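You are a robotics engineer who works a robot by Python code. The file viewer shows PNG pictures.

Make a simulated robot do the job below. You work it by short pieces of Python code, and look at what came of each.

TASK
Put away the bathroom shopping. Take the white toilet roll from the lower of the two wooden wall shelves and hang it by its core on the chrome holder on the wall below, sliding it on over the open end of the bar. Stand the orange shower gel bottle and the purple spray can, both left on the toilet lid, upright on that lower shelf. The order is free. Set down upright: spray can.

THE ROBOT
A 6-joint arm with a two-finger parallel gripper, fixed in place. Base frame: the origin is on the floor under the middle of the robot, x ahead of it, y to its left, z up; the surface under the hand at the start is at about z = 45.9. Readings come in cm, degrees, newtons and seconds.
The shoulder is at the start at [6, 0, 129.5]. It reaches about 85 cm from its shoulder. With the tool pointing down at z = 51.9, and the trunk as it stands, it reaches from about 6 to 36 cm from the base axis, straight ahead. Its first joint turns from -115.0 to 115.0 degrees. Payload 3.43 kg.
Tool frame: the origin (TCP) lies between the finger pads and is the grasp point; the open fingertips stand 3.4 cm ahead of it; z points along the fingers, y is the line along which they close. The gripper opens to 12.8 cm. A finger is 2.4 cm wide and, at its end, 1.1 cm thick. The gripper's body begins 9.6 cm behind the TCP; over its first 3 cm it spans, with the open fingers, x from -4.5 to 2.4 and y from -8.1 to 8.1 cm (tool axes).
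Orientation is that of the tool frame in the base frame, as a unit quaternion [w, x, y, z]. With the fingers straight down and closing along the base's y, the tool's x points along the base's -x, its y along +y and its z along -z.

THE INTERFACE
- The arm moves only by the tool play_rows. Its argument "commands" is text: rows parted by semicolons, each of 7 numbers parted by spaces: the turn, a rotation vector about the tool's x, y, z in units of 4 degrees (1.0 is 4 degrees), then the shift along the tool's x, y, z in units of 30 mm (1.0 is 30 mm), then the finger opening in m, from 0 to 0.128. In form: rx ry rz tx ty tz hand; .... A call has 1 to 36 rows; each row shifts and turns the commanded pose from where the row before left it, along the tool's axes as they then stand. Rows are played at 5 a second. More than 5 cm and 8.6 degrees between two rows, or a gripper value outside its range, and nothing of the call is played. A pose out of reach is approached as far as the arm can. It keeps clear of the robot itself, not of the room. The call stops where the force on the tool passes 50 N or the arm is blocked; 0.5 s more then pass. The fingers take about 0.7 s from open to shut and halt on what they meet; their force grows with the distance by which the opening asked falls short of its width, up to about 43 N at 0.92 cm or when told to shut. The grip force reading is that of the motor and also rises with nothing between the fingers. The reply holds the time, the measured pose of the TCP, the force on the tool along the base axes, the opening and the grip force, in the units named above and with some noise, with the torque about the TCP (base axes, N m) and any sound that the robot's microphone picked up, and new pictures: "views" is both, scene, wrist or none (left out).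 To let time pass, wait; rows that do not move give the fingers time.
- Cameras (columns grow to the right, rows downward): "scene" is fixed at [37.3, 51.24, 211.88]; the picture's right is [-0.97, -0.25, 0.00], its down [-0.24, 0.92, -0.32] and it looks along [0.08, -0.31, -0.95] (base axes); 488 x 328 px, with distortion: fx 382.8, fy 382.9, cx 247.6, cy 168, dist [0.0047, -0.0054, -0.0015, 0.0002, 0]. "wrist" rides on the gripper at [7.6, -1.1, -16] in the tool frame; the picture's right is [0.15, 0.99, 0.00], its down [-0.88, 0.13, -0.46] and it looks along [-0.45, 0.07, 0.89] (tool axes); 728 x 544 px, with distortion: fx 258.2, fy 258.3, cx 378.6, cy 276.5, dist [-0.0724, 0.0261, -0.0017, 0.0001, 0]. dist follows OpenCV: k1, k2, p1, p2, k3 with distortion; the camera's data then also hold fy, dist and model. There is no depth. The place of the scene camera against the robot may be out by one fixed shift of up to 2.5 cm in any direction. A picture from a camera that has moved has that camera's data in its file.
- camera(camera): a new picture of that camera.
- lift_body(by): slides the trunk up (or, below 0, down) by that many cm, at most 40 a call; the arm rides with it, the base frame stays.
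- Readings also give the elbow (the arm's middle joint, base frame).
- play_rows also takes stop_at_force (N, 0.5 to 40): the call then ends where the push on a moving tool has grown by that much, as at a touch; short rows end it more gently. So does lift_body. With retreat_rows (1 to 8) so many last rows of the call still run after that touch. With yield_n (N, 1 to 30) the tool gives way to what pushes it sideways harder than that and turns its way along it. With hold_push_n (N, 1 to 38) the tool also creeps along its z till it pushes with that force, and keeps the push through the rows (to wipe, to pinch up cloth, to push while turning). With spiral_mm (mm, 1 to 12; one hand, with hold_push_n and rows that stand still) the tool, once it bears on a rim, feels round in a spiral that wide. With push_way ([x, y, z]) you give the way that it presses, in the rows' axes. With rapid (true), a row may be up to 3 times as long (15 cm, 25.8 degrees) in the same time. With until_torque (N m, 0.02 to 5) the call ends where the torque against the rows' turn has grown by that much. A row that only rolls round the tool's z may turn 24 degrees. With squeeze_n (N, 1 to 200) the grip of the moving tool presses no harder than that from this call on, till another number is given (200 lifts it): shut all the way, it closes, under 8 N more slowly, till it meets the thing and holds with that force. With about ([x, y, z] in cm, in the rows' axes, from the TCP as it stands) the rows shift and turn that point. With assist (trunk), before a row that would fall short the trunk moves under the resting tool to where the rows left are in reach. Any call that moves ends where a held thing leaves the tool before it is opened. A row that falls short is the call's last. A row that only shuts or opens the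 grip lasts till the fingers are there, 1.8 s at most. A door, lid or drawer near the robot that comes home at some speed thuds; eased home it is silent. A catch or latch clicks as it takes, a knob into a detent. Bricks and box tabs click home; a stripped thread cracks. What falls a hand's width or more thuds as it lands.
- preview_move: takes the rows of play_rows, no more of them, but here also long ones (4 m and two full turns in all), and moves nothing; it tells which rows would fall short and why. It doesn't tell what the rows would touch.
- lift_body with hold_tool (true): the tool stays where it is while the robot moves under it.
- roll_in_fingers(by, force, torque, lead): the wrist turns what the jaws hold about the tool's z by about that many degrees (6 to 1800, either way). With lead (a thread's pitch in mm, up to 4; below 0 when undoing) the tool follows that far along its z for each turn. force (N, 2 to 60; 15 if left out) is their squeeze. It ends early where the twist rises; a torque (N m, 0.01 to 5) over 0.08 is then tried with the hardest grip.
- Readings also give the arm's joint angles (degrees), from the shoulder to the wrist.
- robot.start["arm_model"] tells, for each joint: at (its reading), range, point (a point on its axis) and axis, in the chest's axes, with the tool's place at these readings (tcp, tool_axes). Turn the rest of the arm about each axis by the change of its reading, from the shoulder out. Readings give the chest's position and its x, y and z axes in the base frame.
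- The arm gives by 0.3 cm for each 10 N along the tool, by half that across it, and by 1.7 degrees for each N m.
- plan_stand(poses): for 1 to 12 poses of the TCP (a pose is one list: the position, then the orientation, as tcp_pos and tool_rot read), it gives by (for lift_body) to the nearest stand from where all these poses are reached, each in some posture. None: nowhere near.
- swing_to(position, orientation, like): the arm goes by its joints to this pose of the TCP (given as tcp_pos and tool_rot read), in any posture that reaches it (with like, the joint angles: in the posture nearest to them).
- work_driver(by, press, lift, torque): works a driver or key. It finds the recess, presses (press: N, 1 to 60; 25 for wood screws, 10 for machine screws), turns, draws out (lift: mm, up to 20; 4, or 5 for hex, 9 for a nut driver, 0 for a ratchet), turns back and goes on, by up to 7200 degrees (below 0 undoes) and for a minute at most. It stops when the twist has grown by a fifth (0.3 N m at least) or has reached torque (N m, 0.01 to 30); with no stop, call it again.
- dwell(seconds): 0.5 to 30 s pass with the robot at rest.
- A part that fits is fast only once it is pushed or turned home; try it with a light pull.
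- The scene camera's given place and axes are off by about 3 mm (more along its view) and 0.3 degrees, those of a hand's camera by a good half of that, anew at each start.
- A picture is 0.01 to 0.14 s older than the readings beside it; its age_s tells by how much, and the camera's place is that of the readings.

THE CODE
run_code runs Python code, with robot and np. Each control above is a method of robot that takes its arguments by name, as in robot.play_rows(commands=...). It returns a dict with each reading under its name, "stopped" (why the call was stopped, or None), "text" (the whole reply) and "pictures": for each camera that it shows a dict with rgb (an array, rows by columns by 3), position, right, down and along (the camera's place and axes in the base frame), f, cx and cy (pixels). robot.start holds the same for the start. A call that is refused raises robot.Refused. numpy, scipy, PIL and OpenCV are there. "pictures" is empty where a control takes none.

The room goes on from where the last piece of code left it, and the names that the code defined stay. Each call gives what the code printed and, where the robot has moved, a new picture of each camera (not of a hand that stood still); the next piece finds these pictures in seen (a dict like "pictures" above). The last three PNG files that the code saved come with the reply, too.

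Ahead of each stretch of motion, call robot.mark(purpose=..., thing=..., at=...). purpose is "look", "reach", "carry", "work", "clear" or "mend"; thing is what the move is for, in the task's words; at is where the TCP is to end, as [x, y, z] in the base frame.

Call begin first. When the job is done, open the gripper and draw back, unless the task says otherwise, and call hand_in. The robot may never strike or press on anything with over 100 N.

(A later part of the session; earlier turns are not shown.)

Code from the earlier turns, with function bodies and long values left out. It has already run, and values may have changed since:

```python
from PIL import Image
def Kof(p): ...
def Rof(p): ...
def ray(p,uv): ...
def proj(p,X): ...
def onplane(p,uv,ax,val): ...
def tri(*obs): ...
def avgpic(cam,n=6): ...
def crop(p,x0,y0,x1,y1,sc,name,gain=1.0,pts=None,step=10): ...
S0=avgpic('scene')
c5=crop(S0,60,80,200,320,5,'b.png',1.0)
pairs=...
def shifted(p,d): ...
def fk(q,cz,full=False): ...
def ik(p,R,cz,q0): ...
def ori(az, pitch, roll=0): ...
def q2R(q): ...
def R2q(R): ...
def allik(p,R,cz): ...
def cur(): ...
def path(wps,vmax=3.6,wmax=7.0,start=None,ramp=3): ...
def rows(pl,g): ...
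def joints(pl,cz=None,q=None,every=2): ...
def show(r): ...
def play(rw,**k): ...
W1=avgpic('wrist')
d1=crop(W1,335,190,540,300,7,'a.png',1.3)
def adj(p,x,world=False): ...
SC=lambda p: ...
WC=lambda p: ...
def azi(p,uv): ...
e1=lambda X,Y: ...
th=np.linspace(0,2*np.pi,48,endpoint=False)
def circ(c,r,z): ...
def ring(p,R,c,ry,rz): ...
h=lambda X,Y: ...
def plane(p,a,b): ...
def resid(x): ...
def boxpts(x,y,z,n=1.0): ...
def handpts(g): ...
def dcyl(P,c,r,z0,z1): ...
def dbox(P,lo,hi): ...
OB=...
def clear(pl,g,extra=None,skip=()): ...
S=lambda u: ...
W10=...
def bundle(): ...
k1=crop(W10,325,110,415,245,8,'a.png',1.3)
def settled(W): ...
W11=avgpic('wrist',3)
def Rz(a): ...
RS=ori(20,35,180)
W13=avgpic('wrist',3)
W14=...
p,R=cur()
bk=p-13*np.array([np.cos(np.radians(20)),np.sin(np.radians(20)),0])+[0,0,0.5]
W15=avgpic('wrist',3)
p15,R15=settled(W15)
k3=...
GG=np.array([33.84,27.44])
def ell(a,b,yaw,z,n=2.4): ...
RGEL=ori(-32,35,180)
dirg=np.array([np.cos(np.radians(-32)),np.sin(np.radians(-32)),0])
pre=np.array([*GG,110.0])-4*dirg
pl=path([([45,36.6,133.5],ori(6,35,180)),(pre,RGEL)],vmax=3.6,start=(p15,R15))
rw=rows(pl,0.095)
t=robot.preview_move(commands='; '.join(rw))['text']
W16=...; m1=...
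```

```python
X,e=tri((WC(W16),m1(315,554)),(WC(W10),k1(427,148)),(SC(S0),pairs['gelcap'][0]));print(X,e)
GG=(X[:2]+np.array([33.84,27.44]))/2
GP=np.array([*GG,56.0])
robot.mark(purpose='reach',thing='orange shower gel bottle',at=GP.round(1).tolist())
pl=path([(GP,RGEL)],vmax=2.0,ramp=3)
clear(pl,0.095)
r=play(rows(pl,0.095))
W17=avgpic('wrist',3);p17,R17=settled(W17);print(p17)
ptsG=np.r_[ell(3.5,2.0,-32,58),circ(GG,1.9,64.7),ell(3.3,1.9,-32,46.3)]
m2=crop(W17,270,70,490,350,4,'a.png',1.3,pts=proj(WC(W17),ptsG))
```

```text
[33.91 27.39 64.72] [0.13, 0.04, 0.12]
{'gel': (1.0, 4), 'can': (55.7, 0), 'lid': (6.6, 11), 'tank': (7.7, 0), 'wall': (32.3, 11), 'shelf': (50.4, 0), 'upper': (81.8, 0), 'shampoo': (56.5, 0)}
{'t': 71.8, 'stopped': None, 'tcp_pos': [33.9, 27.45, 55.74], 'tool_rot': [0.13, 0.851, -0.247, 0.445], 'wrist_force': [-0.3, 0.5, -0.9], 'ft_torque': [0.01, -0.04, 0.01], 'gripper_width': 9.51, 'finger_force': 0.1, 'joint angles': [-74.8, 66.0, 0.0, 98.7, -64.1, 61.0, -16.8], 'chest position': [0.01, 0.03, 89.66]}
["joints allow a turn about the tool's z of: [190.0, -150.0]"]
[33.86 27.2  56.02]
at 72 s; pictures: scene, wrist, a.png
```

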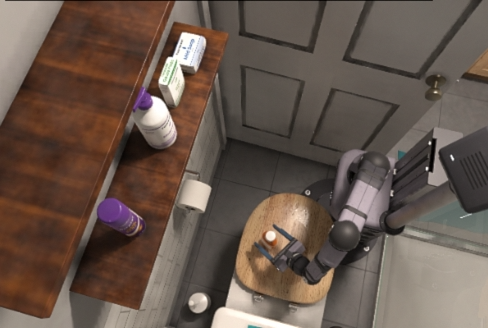

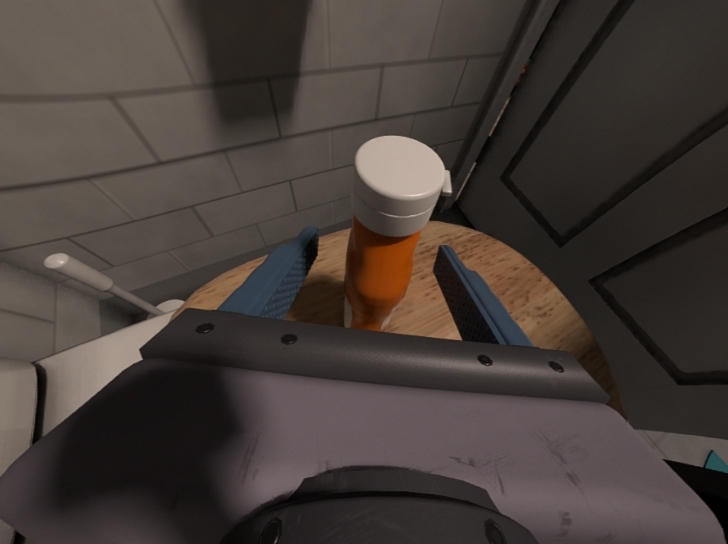

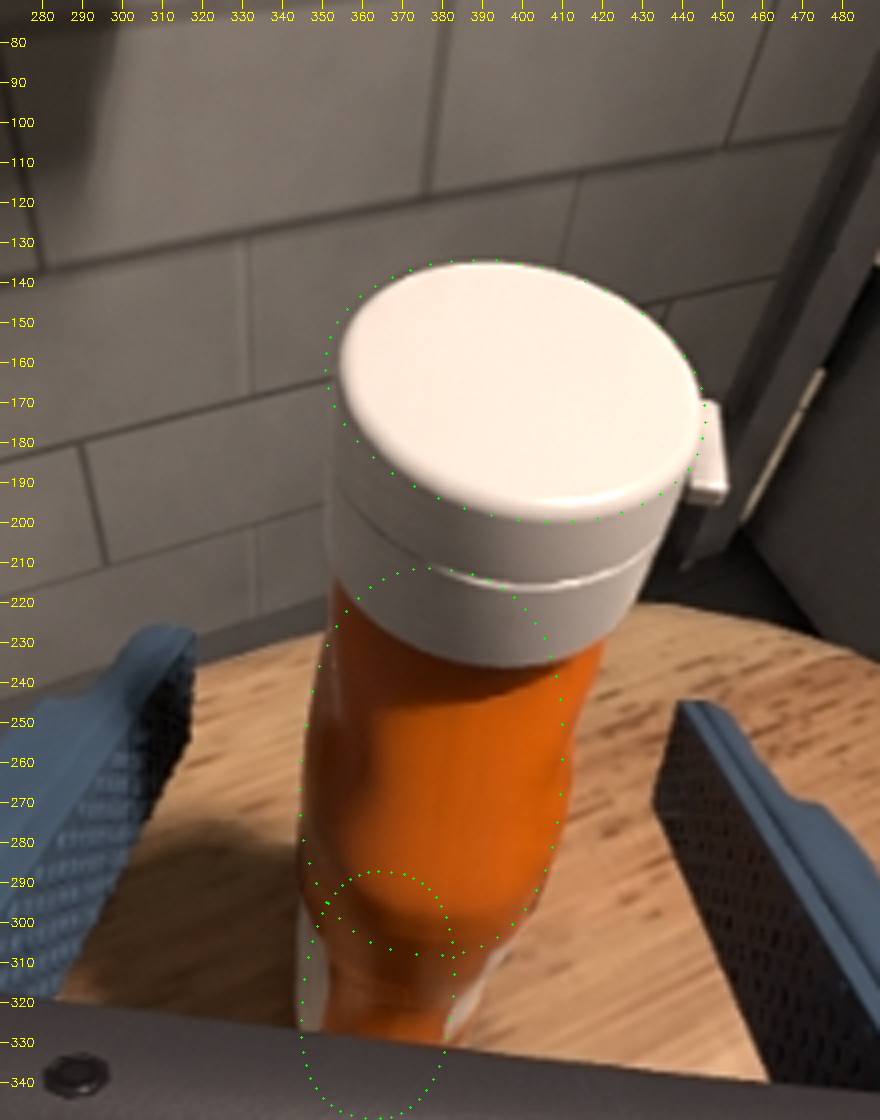

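```python
r=play(['0 0 0 0 0 0 0.0','0 0 0 0 0 0 0.0'],squeeze_n=18)
W18=avgpic('wrist',3);p18,R18=settled(W18);print(p18)
pg,Rg=cur()
m2=crop(W18,270,70,490,350,4,'a.png',1.3,pts=proj(WC(W18),ptsG))
ptsGT=(ptsG-p18)@R18
print('shampoo',onplane(WC(W15),(521,270),2,130.5),onplane(WC(W15),(550,305),2,130.2),tri((WC(W13),(631,100)),(SC(S0),c5(372,155))))
RS2=ori(10,35,180); PG=np.array([64.6,34.0,130+pg[2]-45.9])
pl=path([(pg+[0.4,0.1,7],RGEL),([47.5,31,PG[2]+3-40],ori(6,35,180))],vmax=3.6)
q=joints(pl,every=4);clear(pl,0.04,ptsGT,skip=['gel'])
rw=rows(pl,0.0)
pl2=path([(PG+[-2.8,-0.5,2.8],RS2),(PG+[0,0,1.2],RS2),(PG,RS2)],start=(pl[-1][0]+[0,0,40],pl[-1][1]),vmax=2)
clear([(pl[-1][0]+[0,0,d],pl[-1][1]) for d in range(0,41,2)],0.04,ptsGT,skip=['gel'])
q=joints(pl2,cz=129.6,q=q,every=4);clear(pl2,0.075,ptsGT,skip=['gel'])
print(len(rw),robot.preview_move(commands='; '.join(rw+rows(pl2,0.0)))['text'])
```

```text
{'t': 75.1, 'stopped': None, 'tcp_pos': [33.92, 27.47, 55.77], 'tool_rot': [0.13, 0.851, -0.246, 0.445], 'wrist_force': [-0.3, 0.2, 0.7], 'ft_torque': [-0.03, 0.01, -0.01], 'gripper_width': 4.05, 'finger_force': 16.8, 'joint angles': [-74.7, 66.0, 0.0, 98.7, -64.1, 61.0, -16.9], 'chest position': [0.01, 0.04, 89.66]}
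['mean force: [0.16, 0.03, 0.08]', "joints allow a turn about the tool's z of: [190.0, -150.0]"]
[33.87 27.22 56.05]
shampoo [ 65.04  25.37 130.5 ] [ 62.29  21.12 130.2 ] (array([ 64.97,  25.7 , 149.02]), [0.06, 0.06])
0 [33.9 27.5 55.8] [-75.  66.  98. -64.  61. -17.] dq0 wr [17. 39. 70.] cam [27. 33. 71.] 
4 [34.5 27.6 64.6] [-74.  50. 108. -63.  63. -24.] dq7 wr [17. 38. 79.] cam [27. 33. 80.] 
8 [37.1 28.3 78.6] [-72.  24. 119. -68.  62. -42.] dq6 wr [18. 34. 93.] cam [29. 32. 94.] 
12 [41.9 29.5 91.9] [-64.   7. 114. -66.  57. -73.] dq9 wr [ 21.  31. 106.] cam [ 33.  31. 107.] 
16 [ 47.1  30.9 102.1] [ -55.    3.   98.  -54.   50. -105.] dq5 wr [ 27.  29. 117.] cam [ 38.  31. 118.] 
17 [ 47.5  31.  102.9] [ -54.    3.   97.  -52.   50. -108.] dq3 wr [ 27.  29. 117.] cam [ 39.  31. 118.] 
{'can': (25.0, 17), 'lid': (-0.5, 0), 'tank': (9.5, 1), 'wall': (21.2, 17), 'shelf': (17.8, 17), 'upper': (46.3, 17), 'shampoo': (23.5, 17)}
{'can': (14.0, 20), 'lid': (46.6, 0), 'tank': (22.1, 0), 'wall': (21.2, 20), 'shelf': (6.2, 14), 'upper': (15.3, 20), 'shampoo': (11.5, 20)}
0 [ 47.5  31.  142.9] [ -54.    3.   96.  -52.   50. -108.] dq0 wr [ 27.  29. 157.] cam [ 39.  31. 158.] 
4 [ 52.2  31.8 142.9] [ -49.   10.   89.  -49.   46. -115.] dq3 wr [ 32.  29. 157.] cam [ 43.  32. 158.] 
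8 [ 59.8  33.1 142.7] [ -42.   22.   72.  -40.   43. -129.] dq5 wr [ 39.  30. 157.] cam [ 51.  33. 158.] 
12 [ 64.6  34.  140.3] [ -38.   31.   62.  -36.   41. -134.] dq2 wr [ 44.  30. 155.] cam [ 56.  34. 156.] 
13 [ 64.6  34.  139.9] [ -38.   31.   63.  -37.   40. -133.] dq1 wr [ 44.  30. 154.] cam [ 56.  34. 155.] 
{'can': (1.9, 10), 'lid': (85.4, 13), 'tank': (50.5, 13), 'wall': (3.5, 12), 'shelf': (0.1, 13), 'upper': (4.2, 10), 'shampoo': (2.7, 12)}
17 every row is in reach
at 75 s; pictures: scene, wrist, a.png
```

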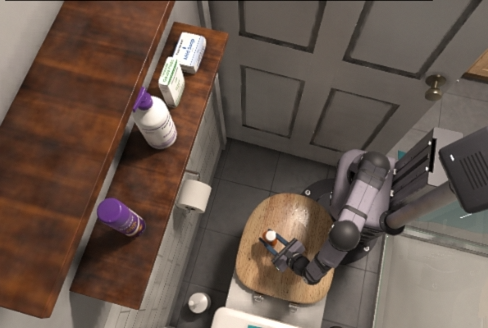

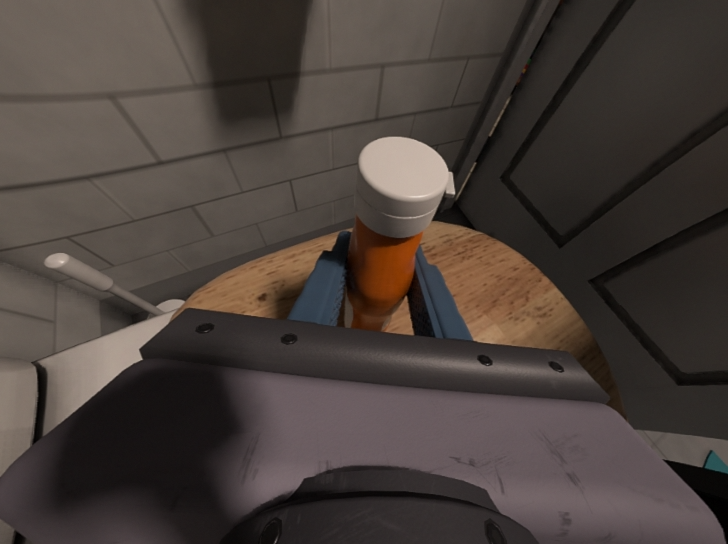

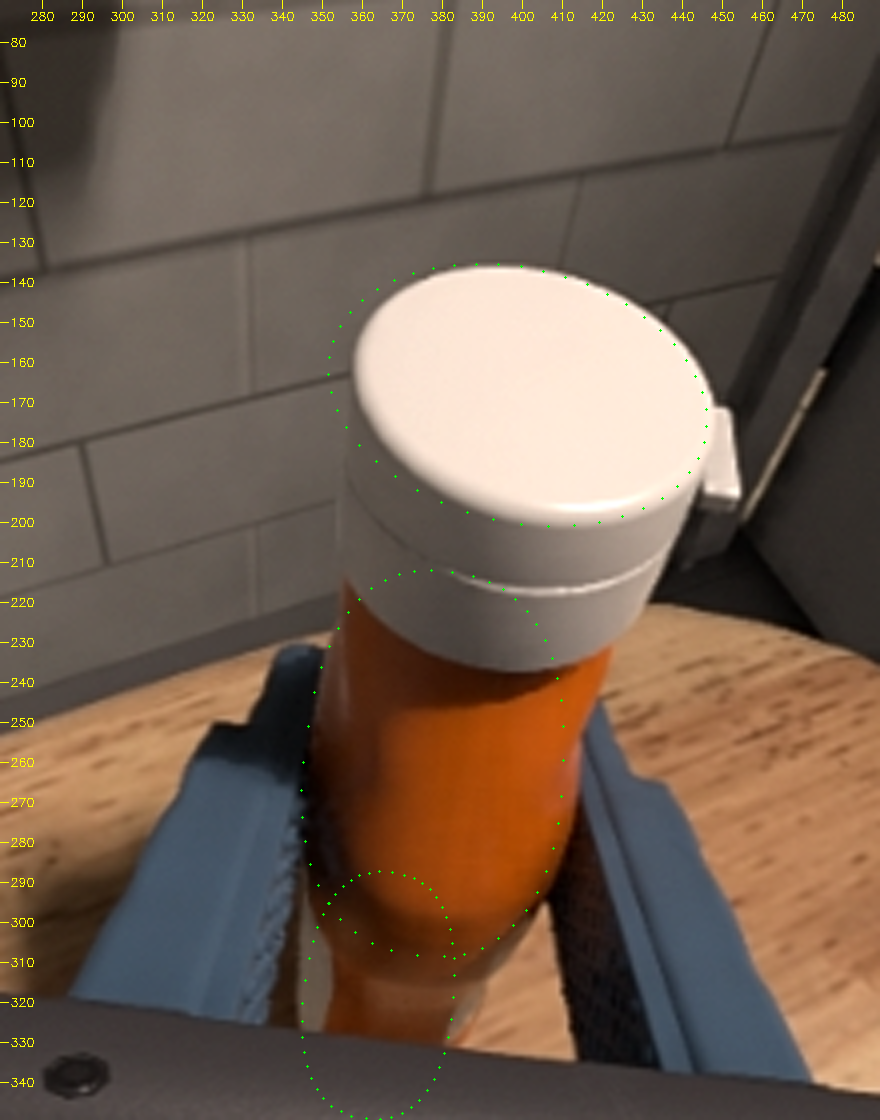

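```python
PG[1]=33.7
robot.mark(purpose='carry',thing='orange shower gel bottle',at=PG.round(1).tolist())
r=play(rw)
if r['stopped'] is None and r['gripper_width']>3.4:
    r=show(robot.lift_body(by=40))
W19=avgpic('wrist',3);p19,R19=settled(W19);print(p19)
m2=crop(W19,270,70,490,350,4,'a.png',1.3,pts=proj(WC(W19),p19+ptsGT@R19.T))
```

```text
{'t': 78.8, 'stopped': None, 'tcp_pos': [47.66, 30.94, 102.93], 'tool_rot': [-0.025, 0.886, 0.048, 0.461], 'wrist_force': [0.3, -0.3, -3.3], 'ft_torque': [0.01, -0.04, 0.01], 'gripper_width': 4.05, 'finger_force': 16.9, 'joint angles': [-53.6, 3.3, 0.0, 96.6, -52.3, 50.0, -108.3], 'chest position': [0.03, 0.05, 89.66]}
["joints allow a turn about the tool's z of: [280.0, -60.0]"]
{'t': 84.3, 'stopped': None, 'tcp_pos': [47.56, 30.84, 142.9], 'tool_rot': [-0.025, 0.885, 0.047, 0.463], 'wrist_force': [1.0, -0.4, -3.8], 'ft_torque': [-0.01, 0.02, 0.02], 'gripper_width': 4.05, 'finger_force': 17.1, 'joint angles': [-53.7, 3.1, 0.0, 96.9, -52.5, 49.8, -108.0], 'chest position': [-0.04, -0.04, 129.52]}
[ 47.6   30.57 142.91]
at 84 s; pictures: scene, wrist, a.png
```

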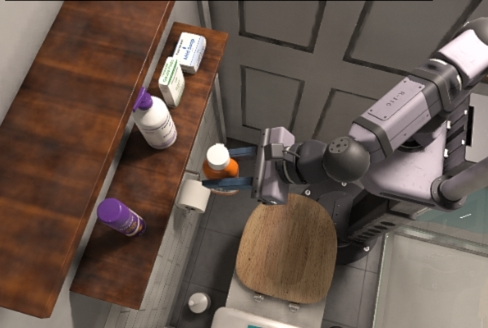

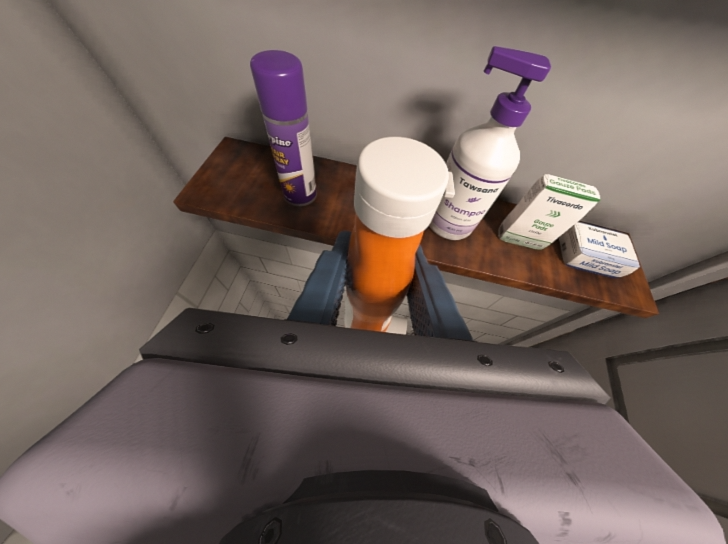

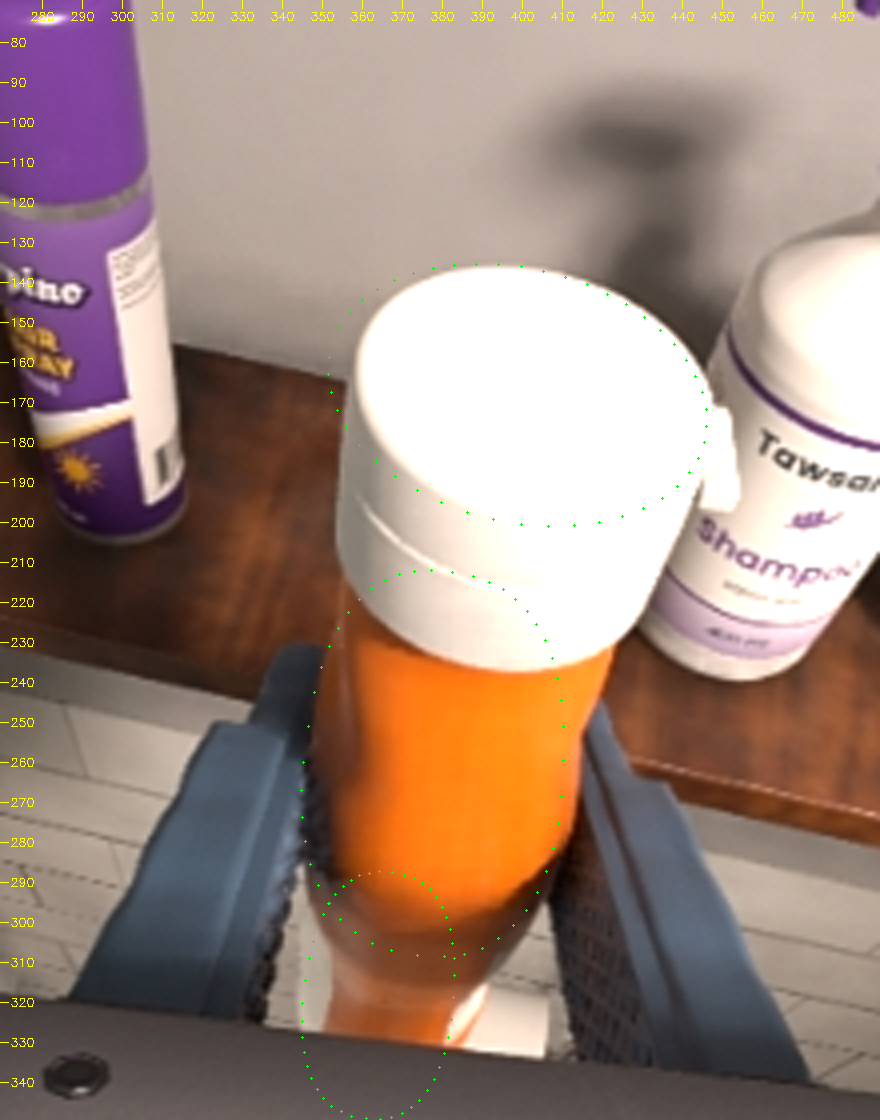

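```python
PG[0]=64.9
robot.mark(purpose='carry',thing='orange shower gel bottle',at=PG.round(1).tolist())
pl2=path([(PG+[-2.8,-0.5,2.4],RS2),(PG+[0,0,1.1],RS2)],vmax=1.6,ramp=4)
clear(pl2,0.04,ptsGT,skip=['gel'])
rw=rows(pl2,0.0); t=robot.preview_move(commands='; '.join(rw))['text']; print(t)
if 'every row is in reach' in t:
    r=play(rw)
    pl3=path([(PG-[0,0,0.7],RS2)],start=pl2[-1],vmax=0.22,ramp=0)
    r=play(rows(pl3,0.0),stop_at_force=4)
    W20=avgpic('wrist',3);p20,R20=settled(W20);print(p20,PG,R20@R18.T@[0,0,1])
```

```text
{'can': (4.0, 13), 'lid': (86.5, 16), 'tank': (51.6, 2), 'wall': (3.5, 16), 'shelf': (1.2, 16), 'upper': (4.4, 16), 'shampoo': (2.3, 16)}
every row is in reach
{'t': 88.4, 'stopped': None, 'tcp_pos': [65.0, 33.75, 141.04], 'tool_rot': [-0.041, 0.884, 0.077, 0.458], 'wrist_force': [0.0, 0.3, -3.9], 'ft_torque': [0.04, -0.04, -0.01], 'gripper_width': 4.05, 'finger_force': 17.2, 'joint angles': [-37.9, 32.1, 0.0, 59.8, -34.6, 42.2, -135.8], 'chest position': [-0.02, -0.04, 129.53]}
["joints allow a turn about the tool's z of: [310.0, -30.0]"]
{'t': 90.6, 'stopped': "stopped in row 8: the force on the tool changed by as much as was asked; the commanded pose now lies on the row's line, as far along as the tool got", 'tcp_pos': [64.85, 33.56, 139.93], 'tool_rot': [-0.041, 0.884, 0.077, 0.458], 'wrist_force': [-1.4, 0.4, 0.8], 'ft_torque': [0.03, 0.0, 0.0], 'gripper_width': 4.05, 'finger_force': 17.0, 'joint angles': [-37.9, 31.5, 0.0, 62.5, -36.1, 40.4, -133.8], 'chest position': [-0.08, -0.06, 129.53]}
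["joints allow a turn about the tool's z of: [300.0, -40.0]", "stopped in row 8: the force on the tool changed by as much as was asked; the commanded pose now lies on the row's line, as far along as the tool got"]
[ 64.89  33.37 140.08] [ 64.9   33.7  139.87] [ 0.01 -0.    1.  ]
at 91 s; pictures: scene, wrist
```

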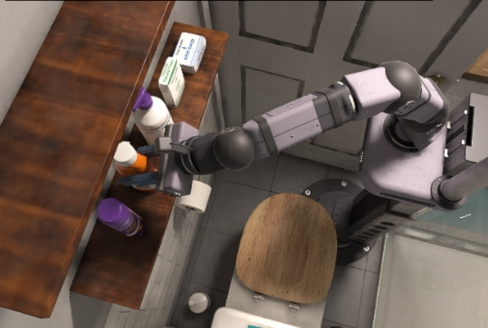

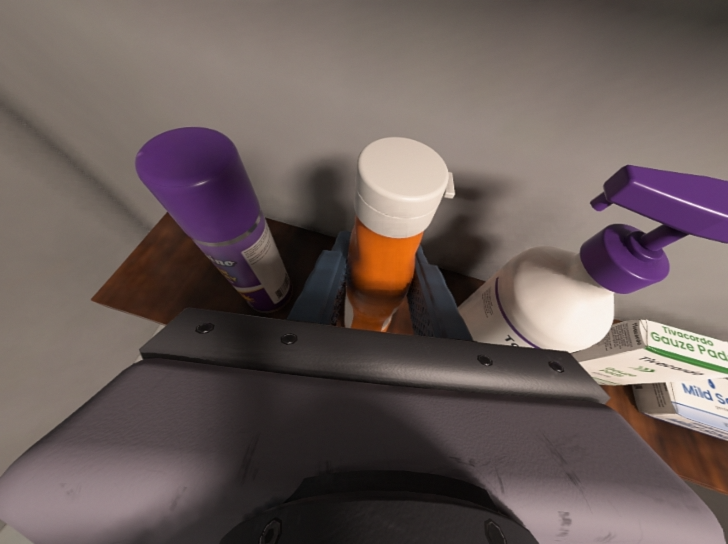

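```python
p,R=cur()
bk=p-18*np.array([np.cos(np.radians(10)),np.sin(np.radians(10)),0])
robot.mark(purpose='clear',thing='orange shower gel bottle',at=bk.round(1).tolist())
pl=path([(bk,RS2)],vmax=1.5,ramp=5)
clear(pl,0.074,skip=['gel'])
gs=[0.074 if a[0]>54 else 0.128 for a,_ in pl[1:]]
r=play(['0 0 0 0 0 0 0.048','0 0 0 0 0 0 0.074']+rows(pl,gs))
W21=avgpic('wrist',3);Sz=avgpic('scene',4)
crop(W21,180,0,728,380,2,'a.png',1.2,step=50)
Image.fromarray(np.hstack([S0['rgb'][:,60:345],Sz['rgb'][:,60:345]])).resize((570*3,328*3),Image.LANCZOS).save('b.png')
```

```text
{'can': (2.5, 4), 'lid': (90.6, 18), 'tank': (54.1, 18), 'wall': (3.3, 0), 'shelf': (7.0, 10), 'upper': (5.2, 0), 'shampoo': (2.3, 0)}
{'t': 96.0, 'stopped': None, 'tcp_pos': [47.35, 30.57, 139.92], 'tool_rot': [-0.042, 0.883, 0.077, 0.461], 'wrist_force': [-0.5, 0.4, 0.6], 'ft_torque': [-0.02, 0.01, 0.02], 'gripper_width': 12.79, 'finger_force': 0.1, 'joint angles': [-52.1, 1.0, 0.0, 105.0, -55.2, 41.9, -105.6], 'chest position': [-0.05, -0.06, 129.53]}
["joints allow a turn about the tool's z of: [270.0, -60.0]"]
at 96 s; pictures: scene, wrist, a.png, b.png
```

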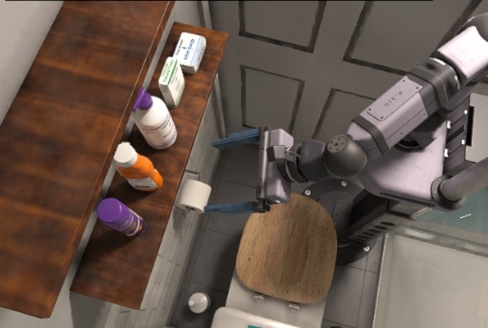

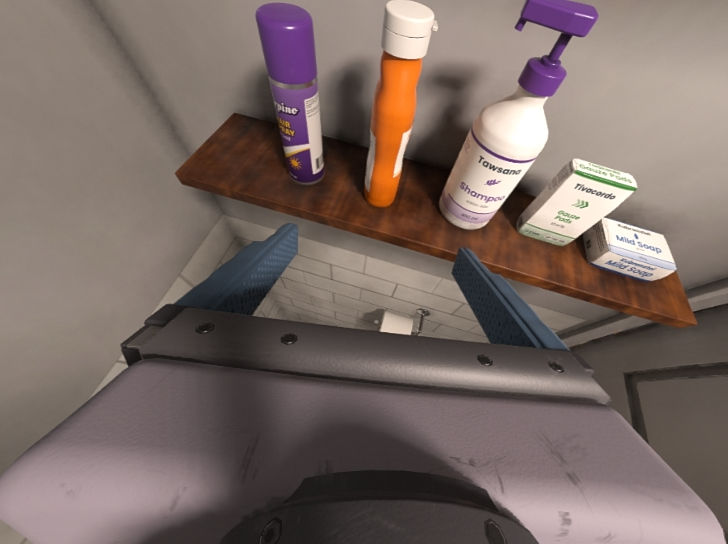

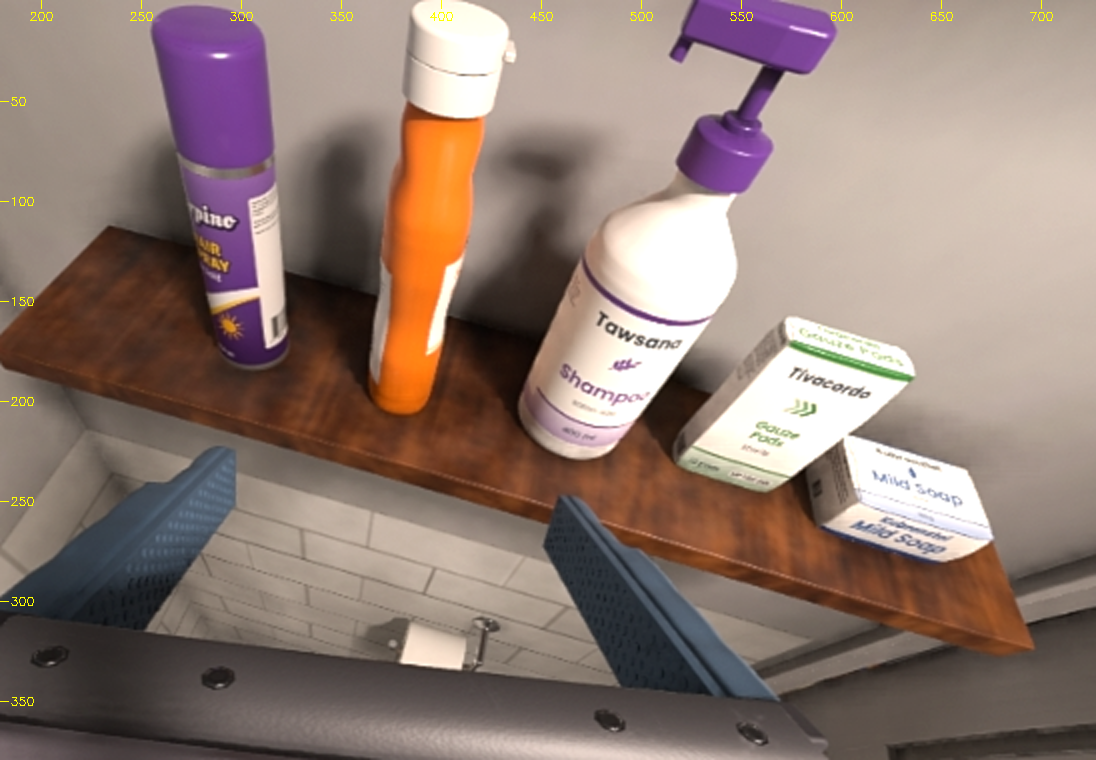

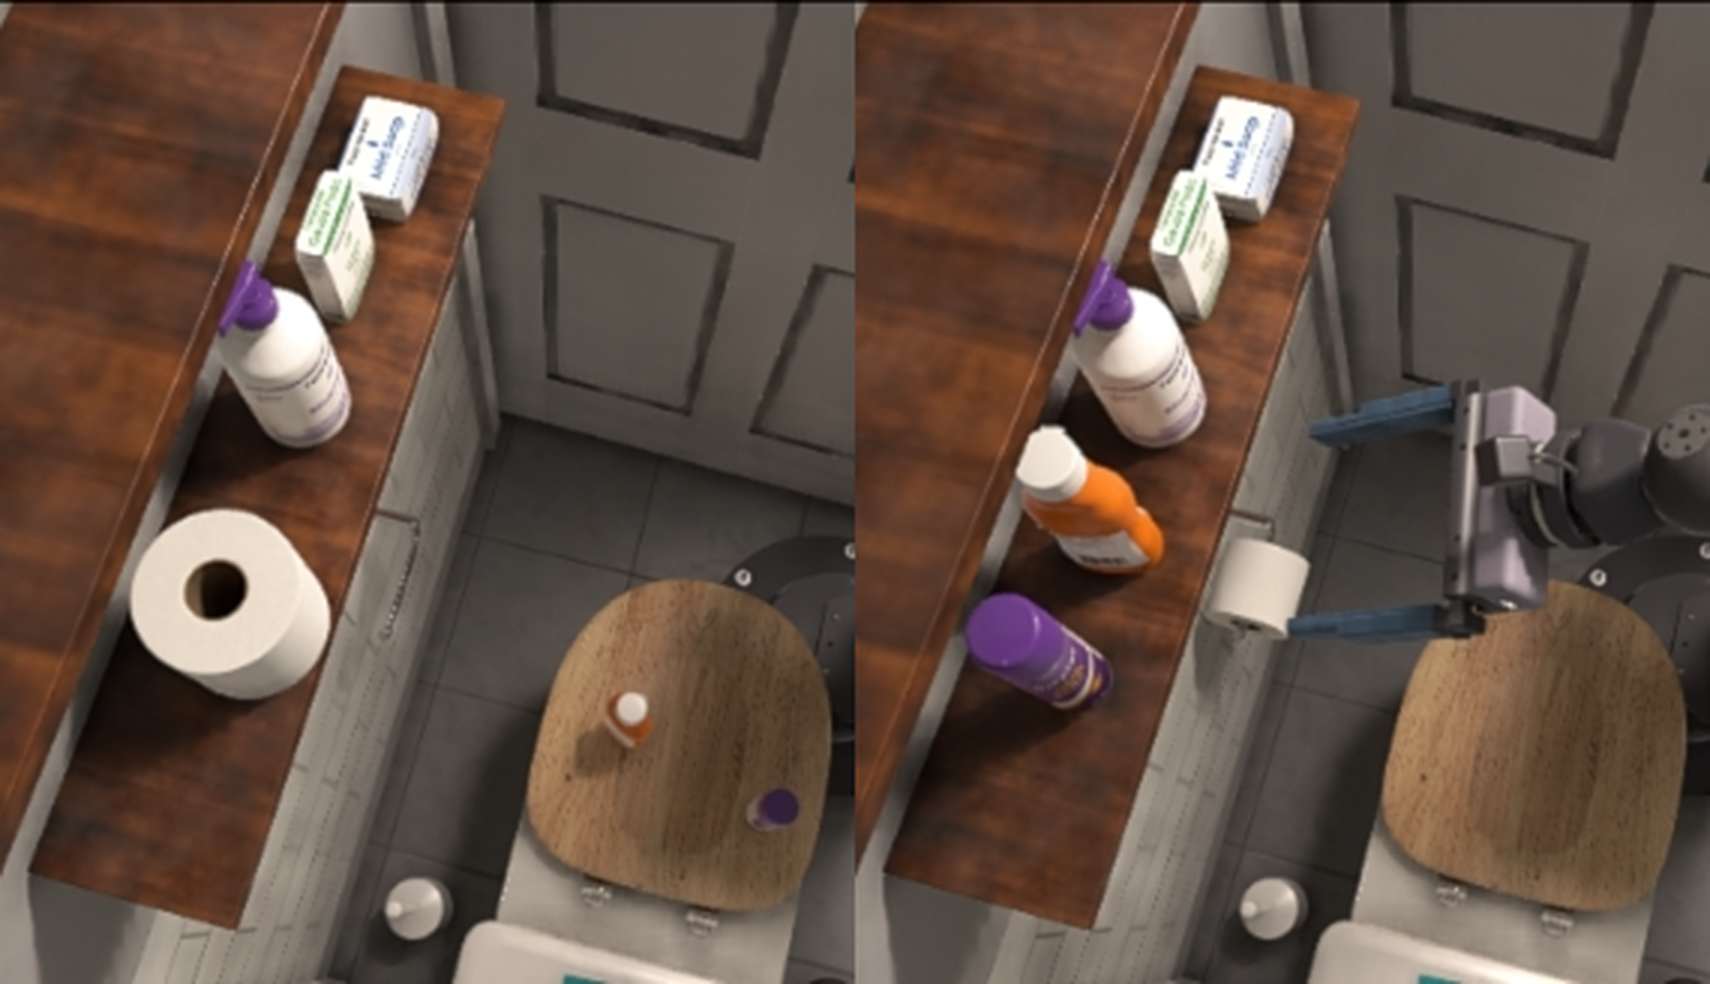

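Request:
hand_in()

```text
Handed in.
```

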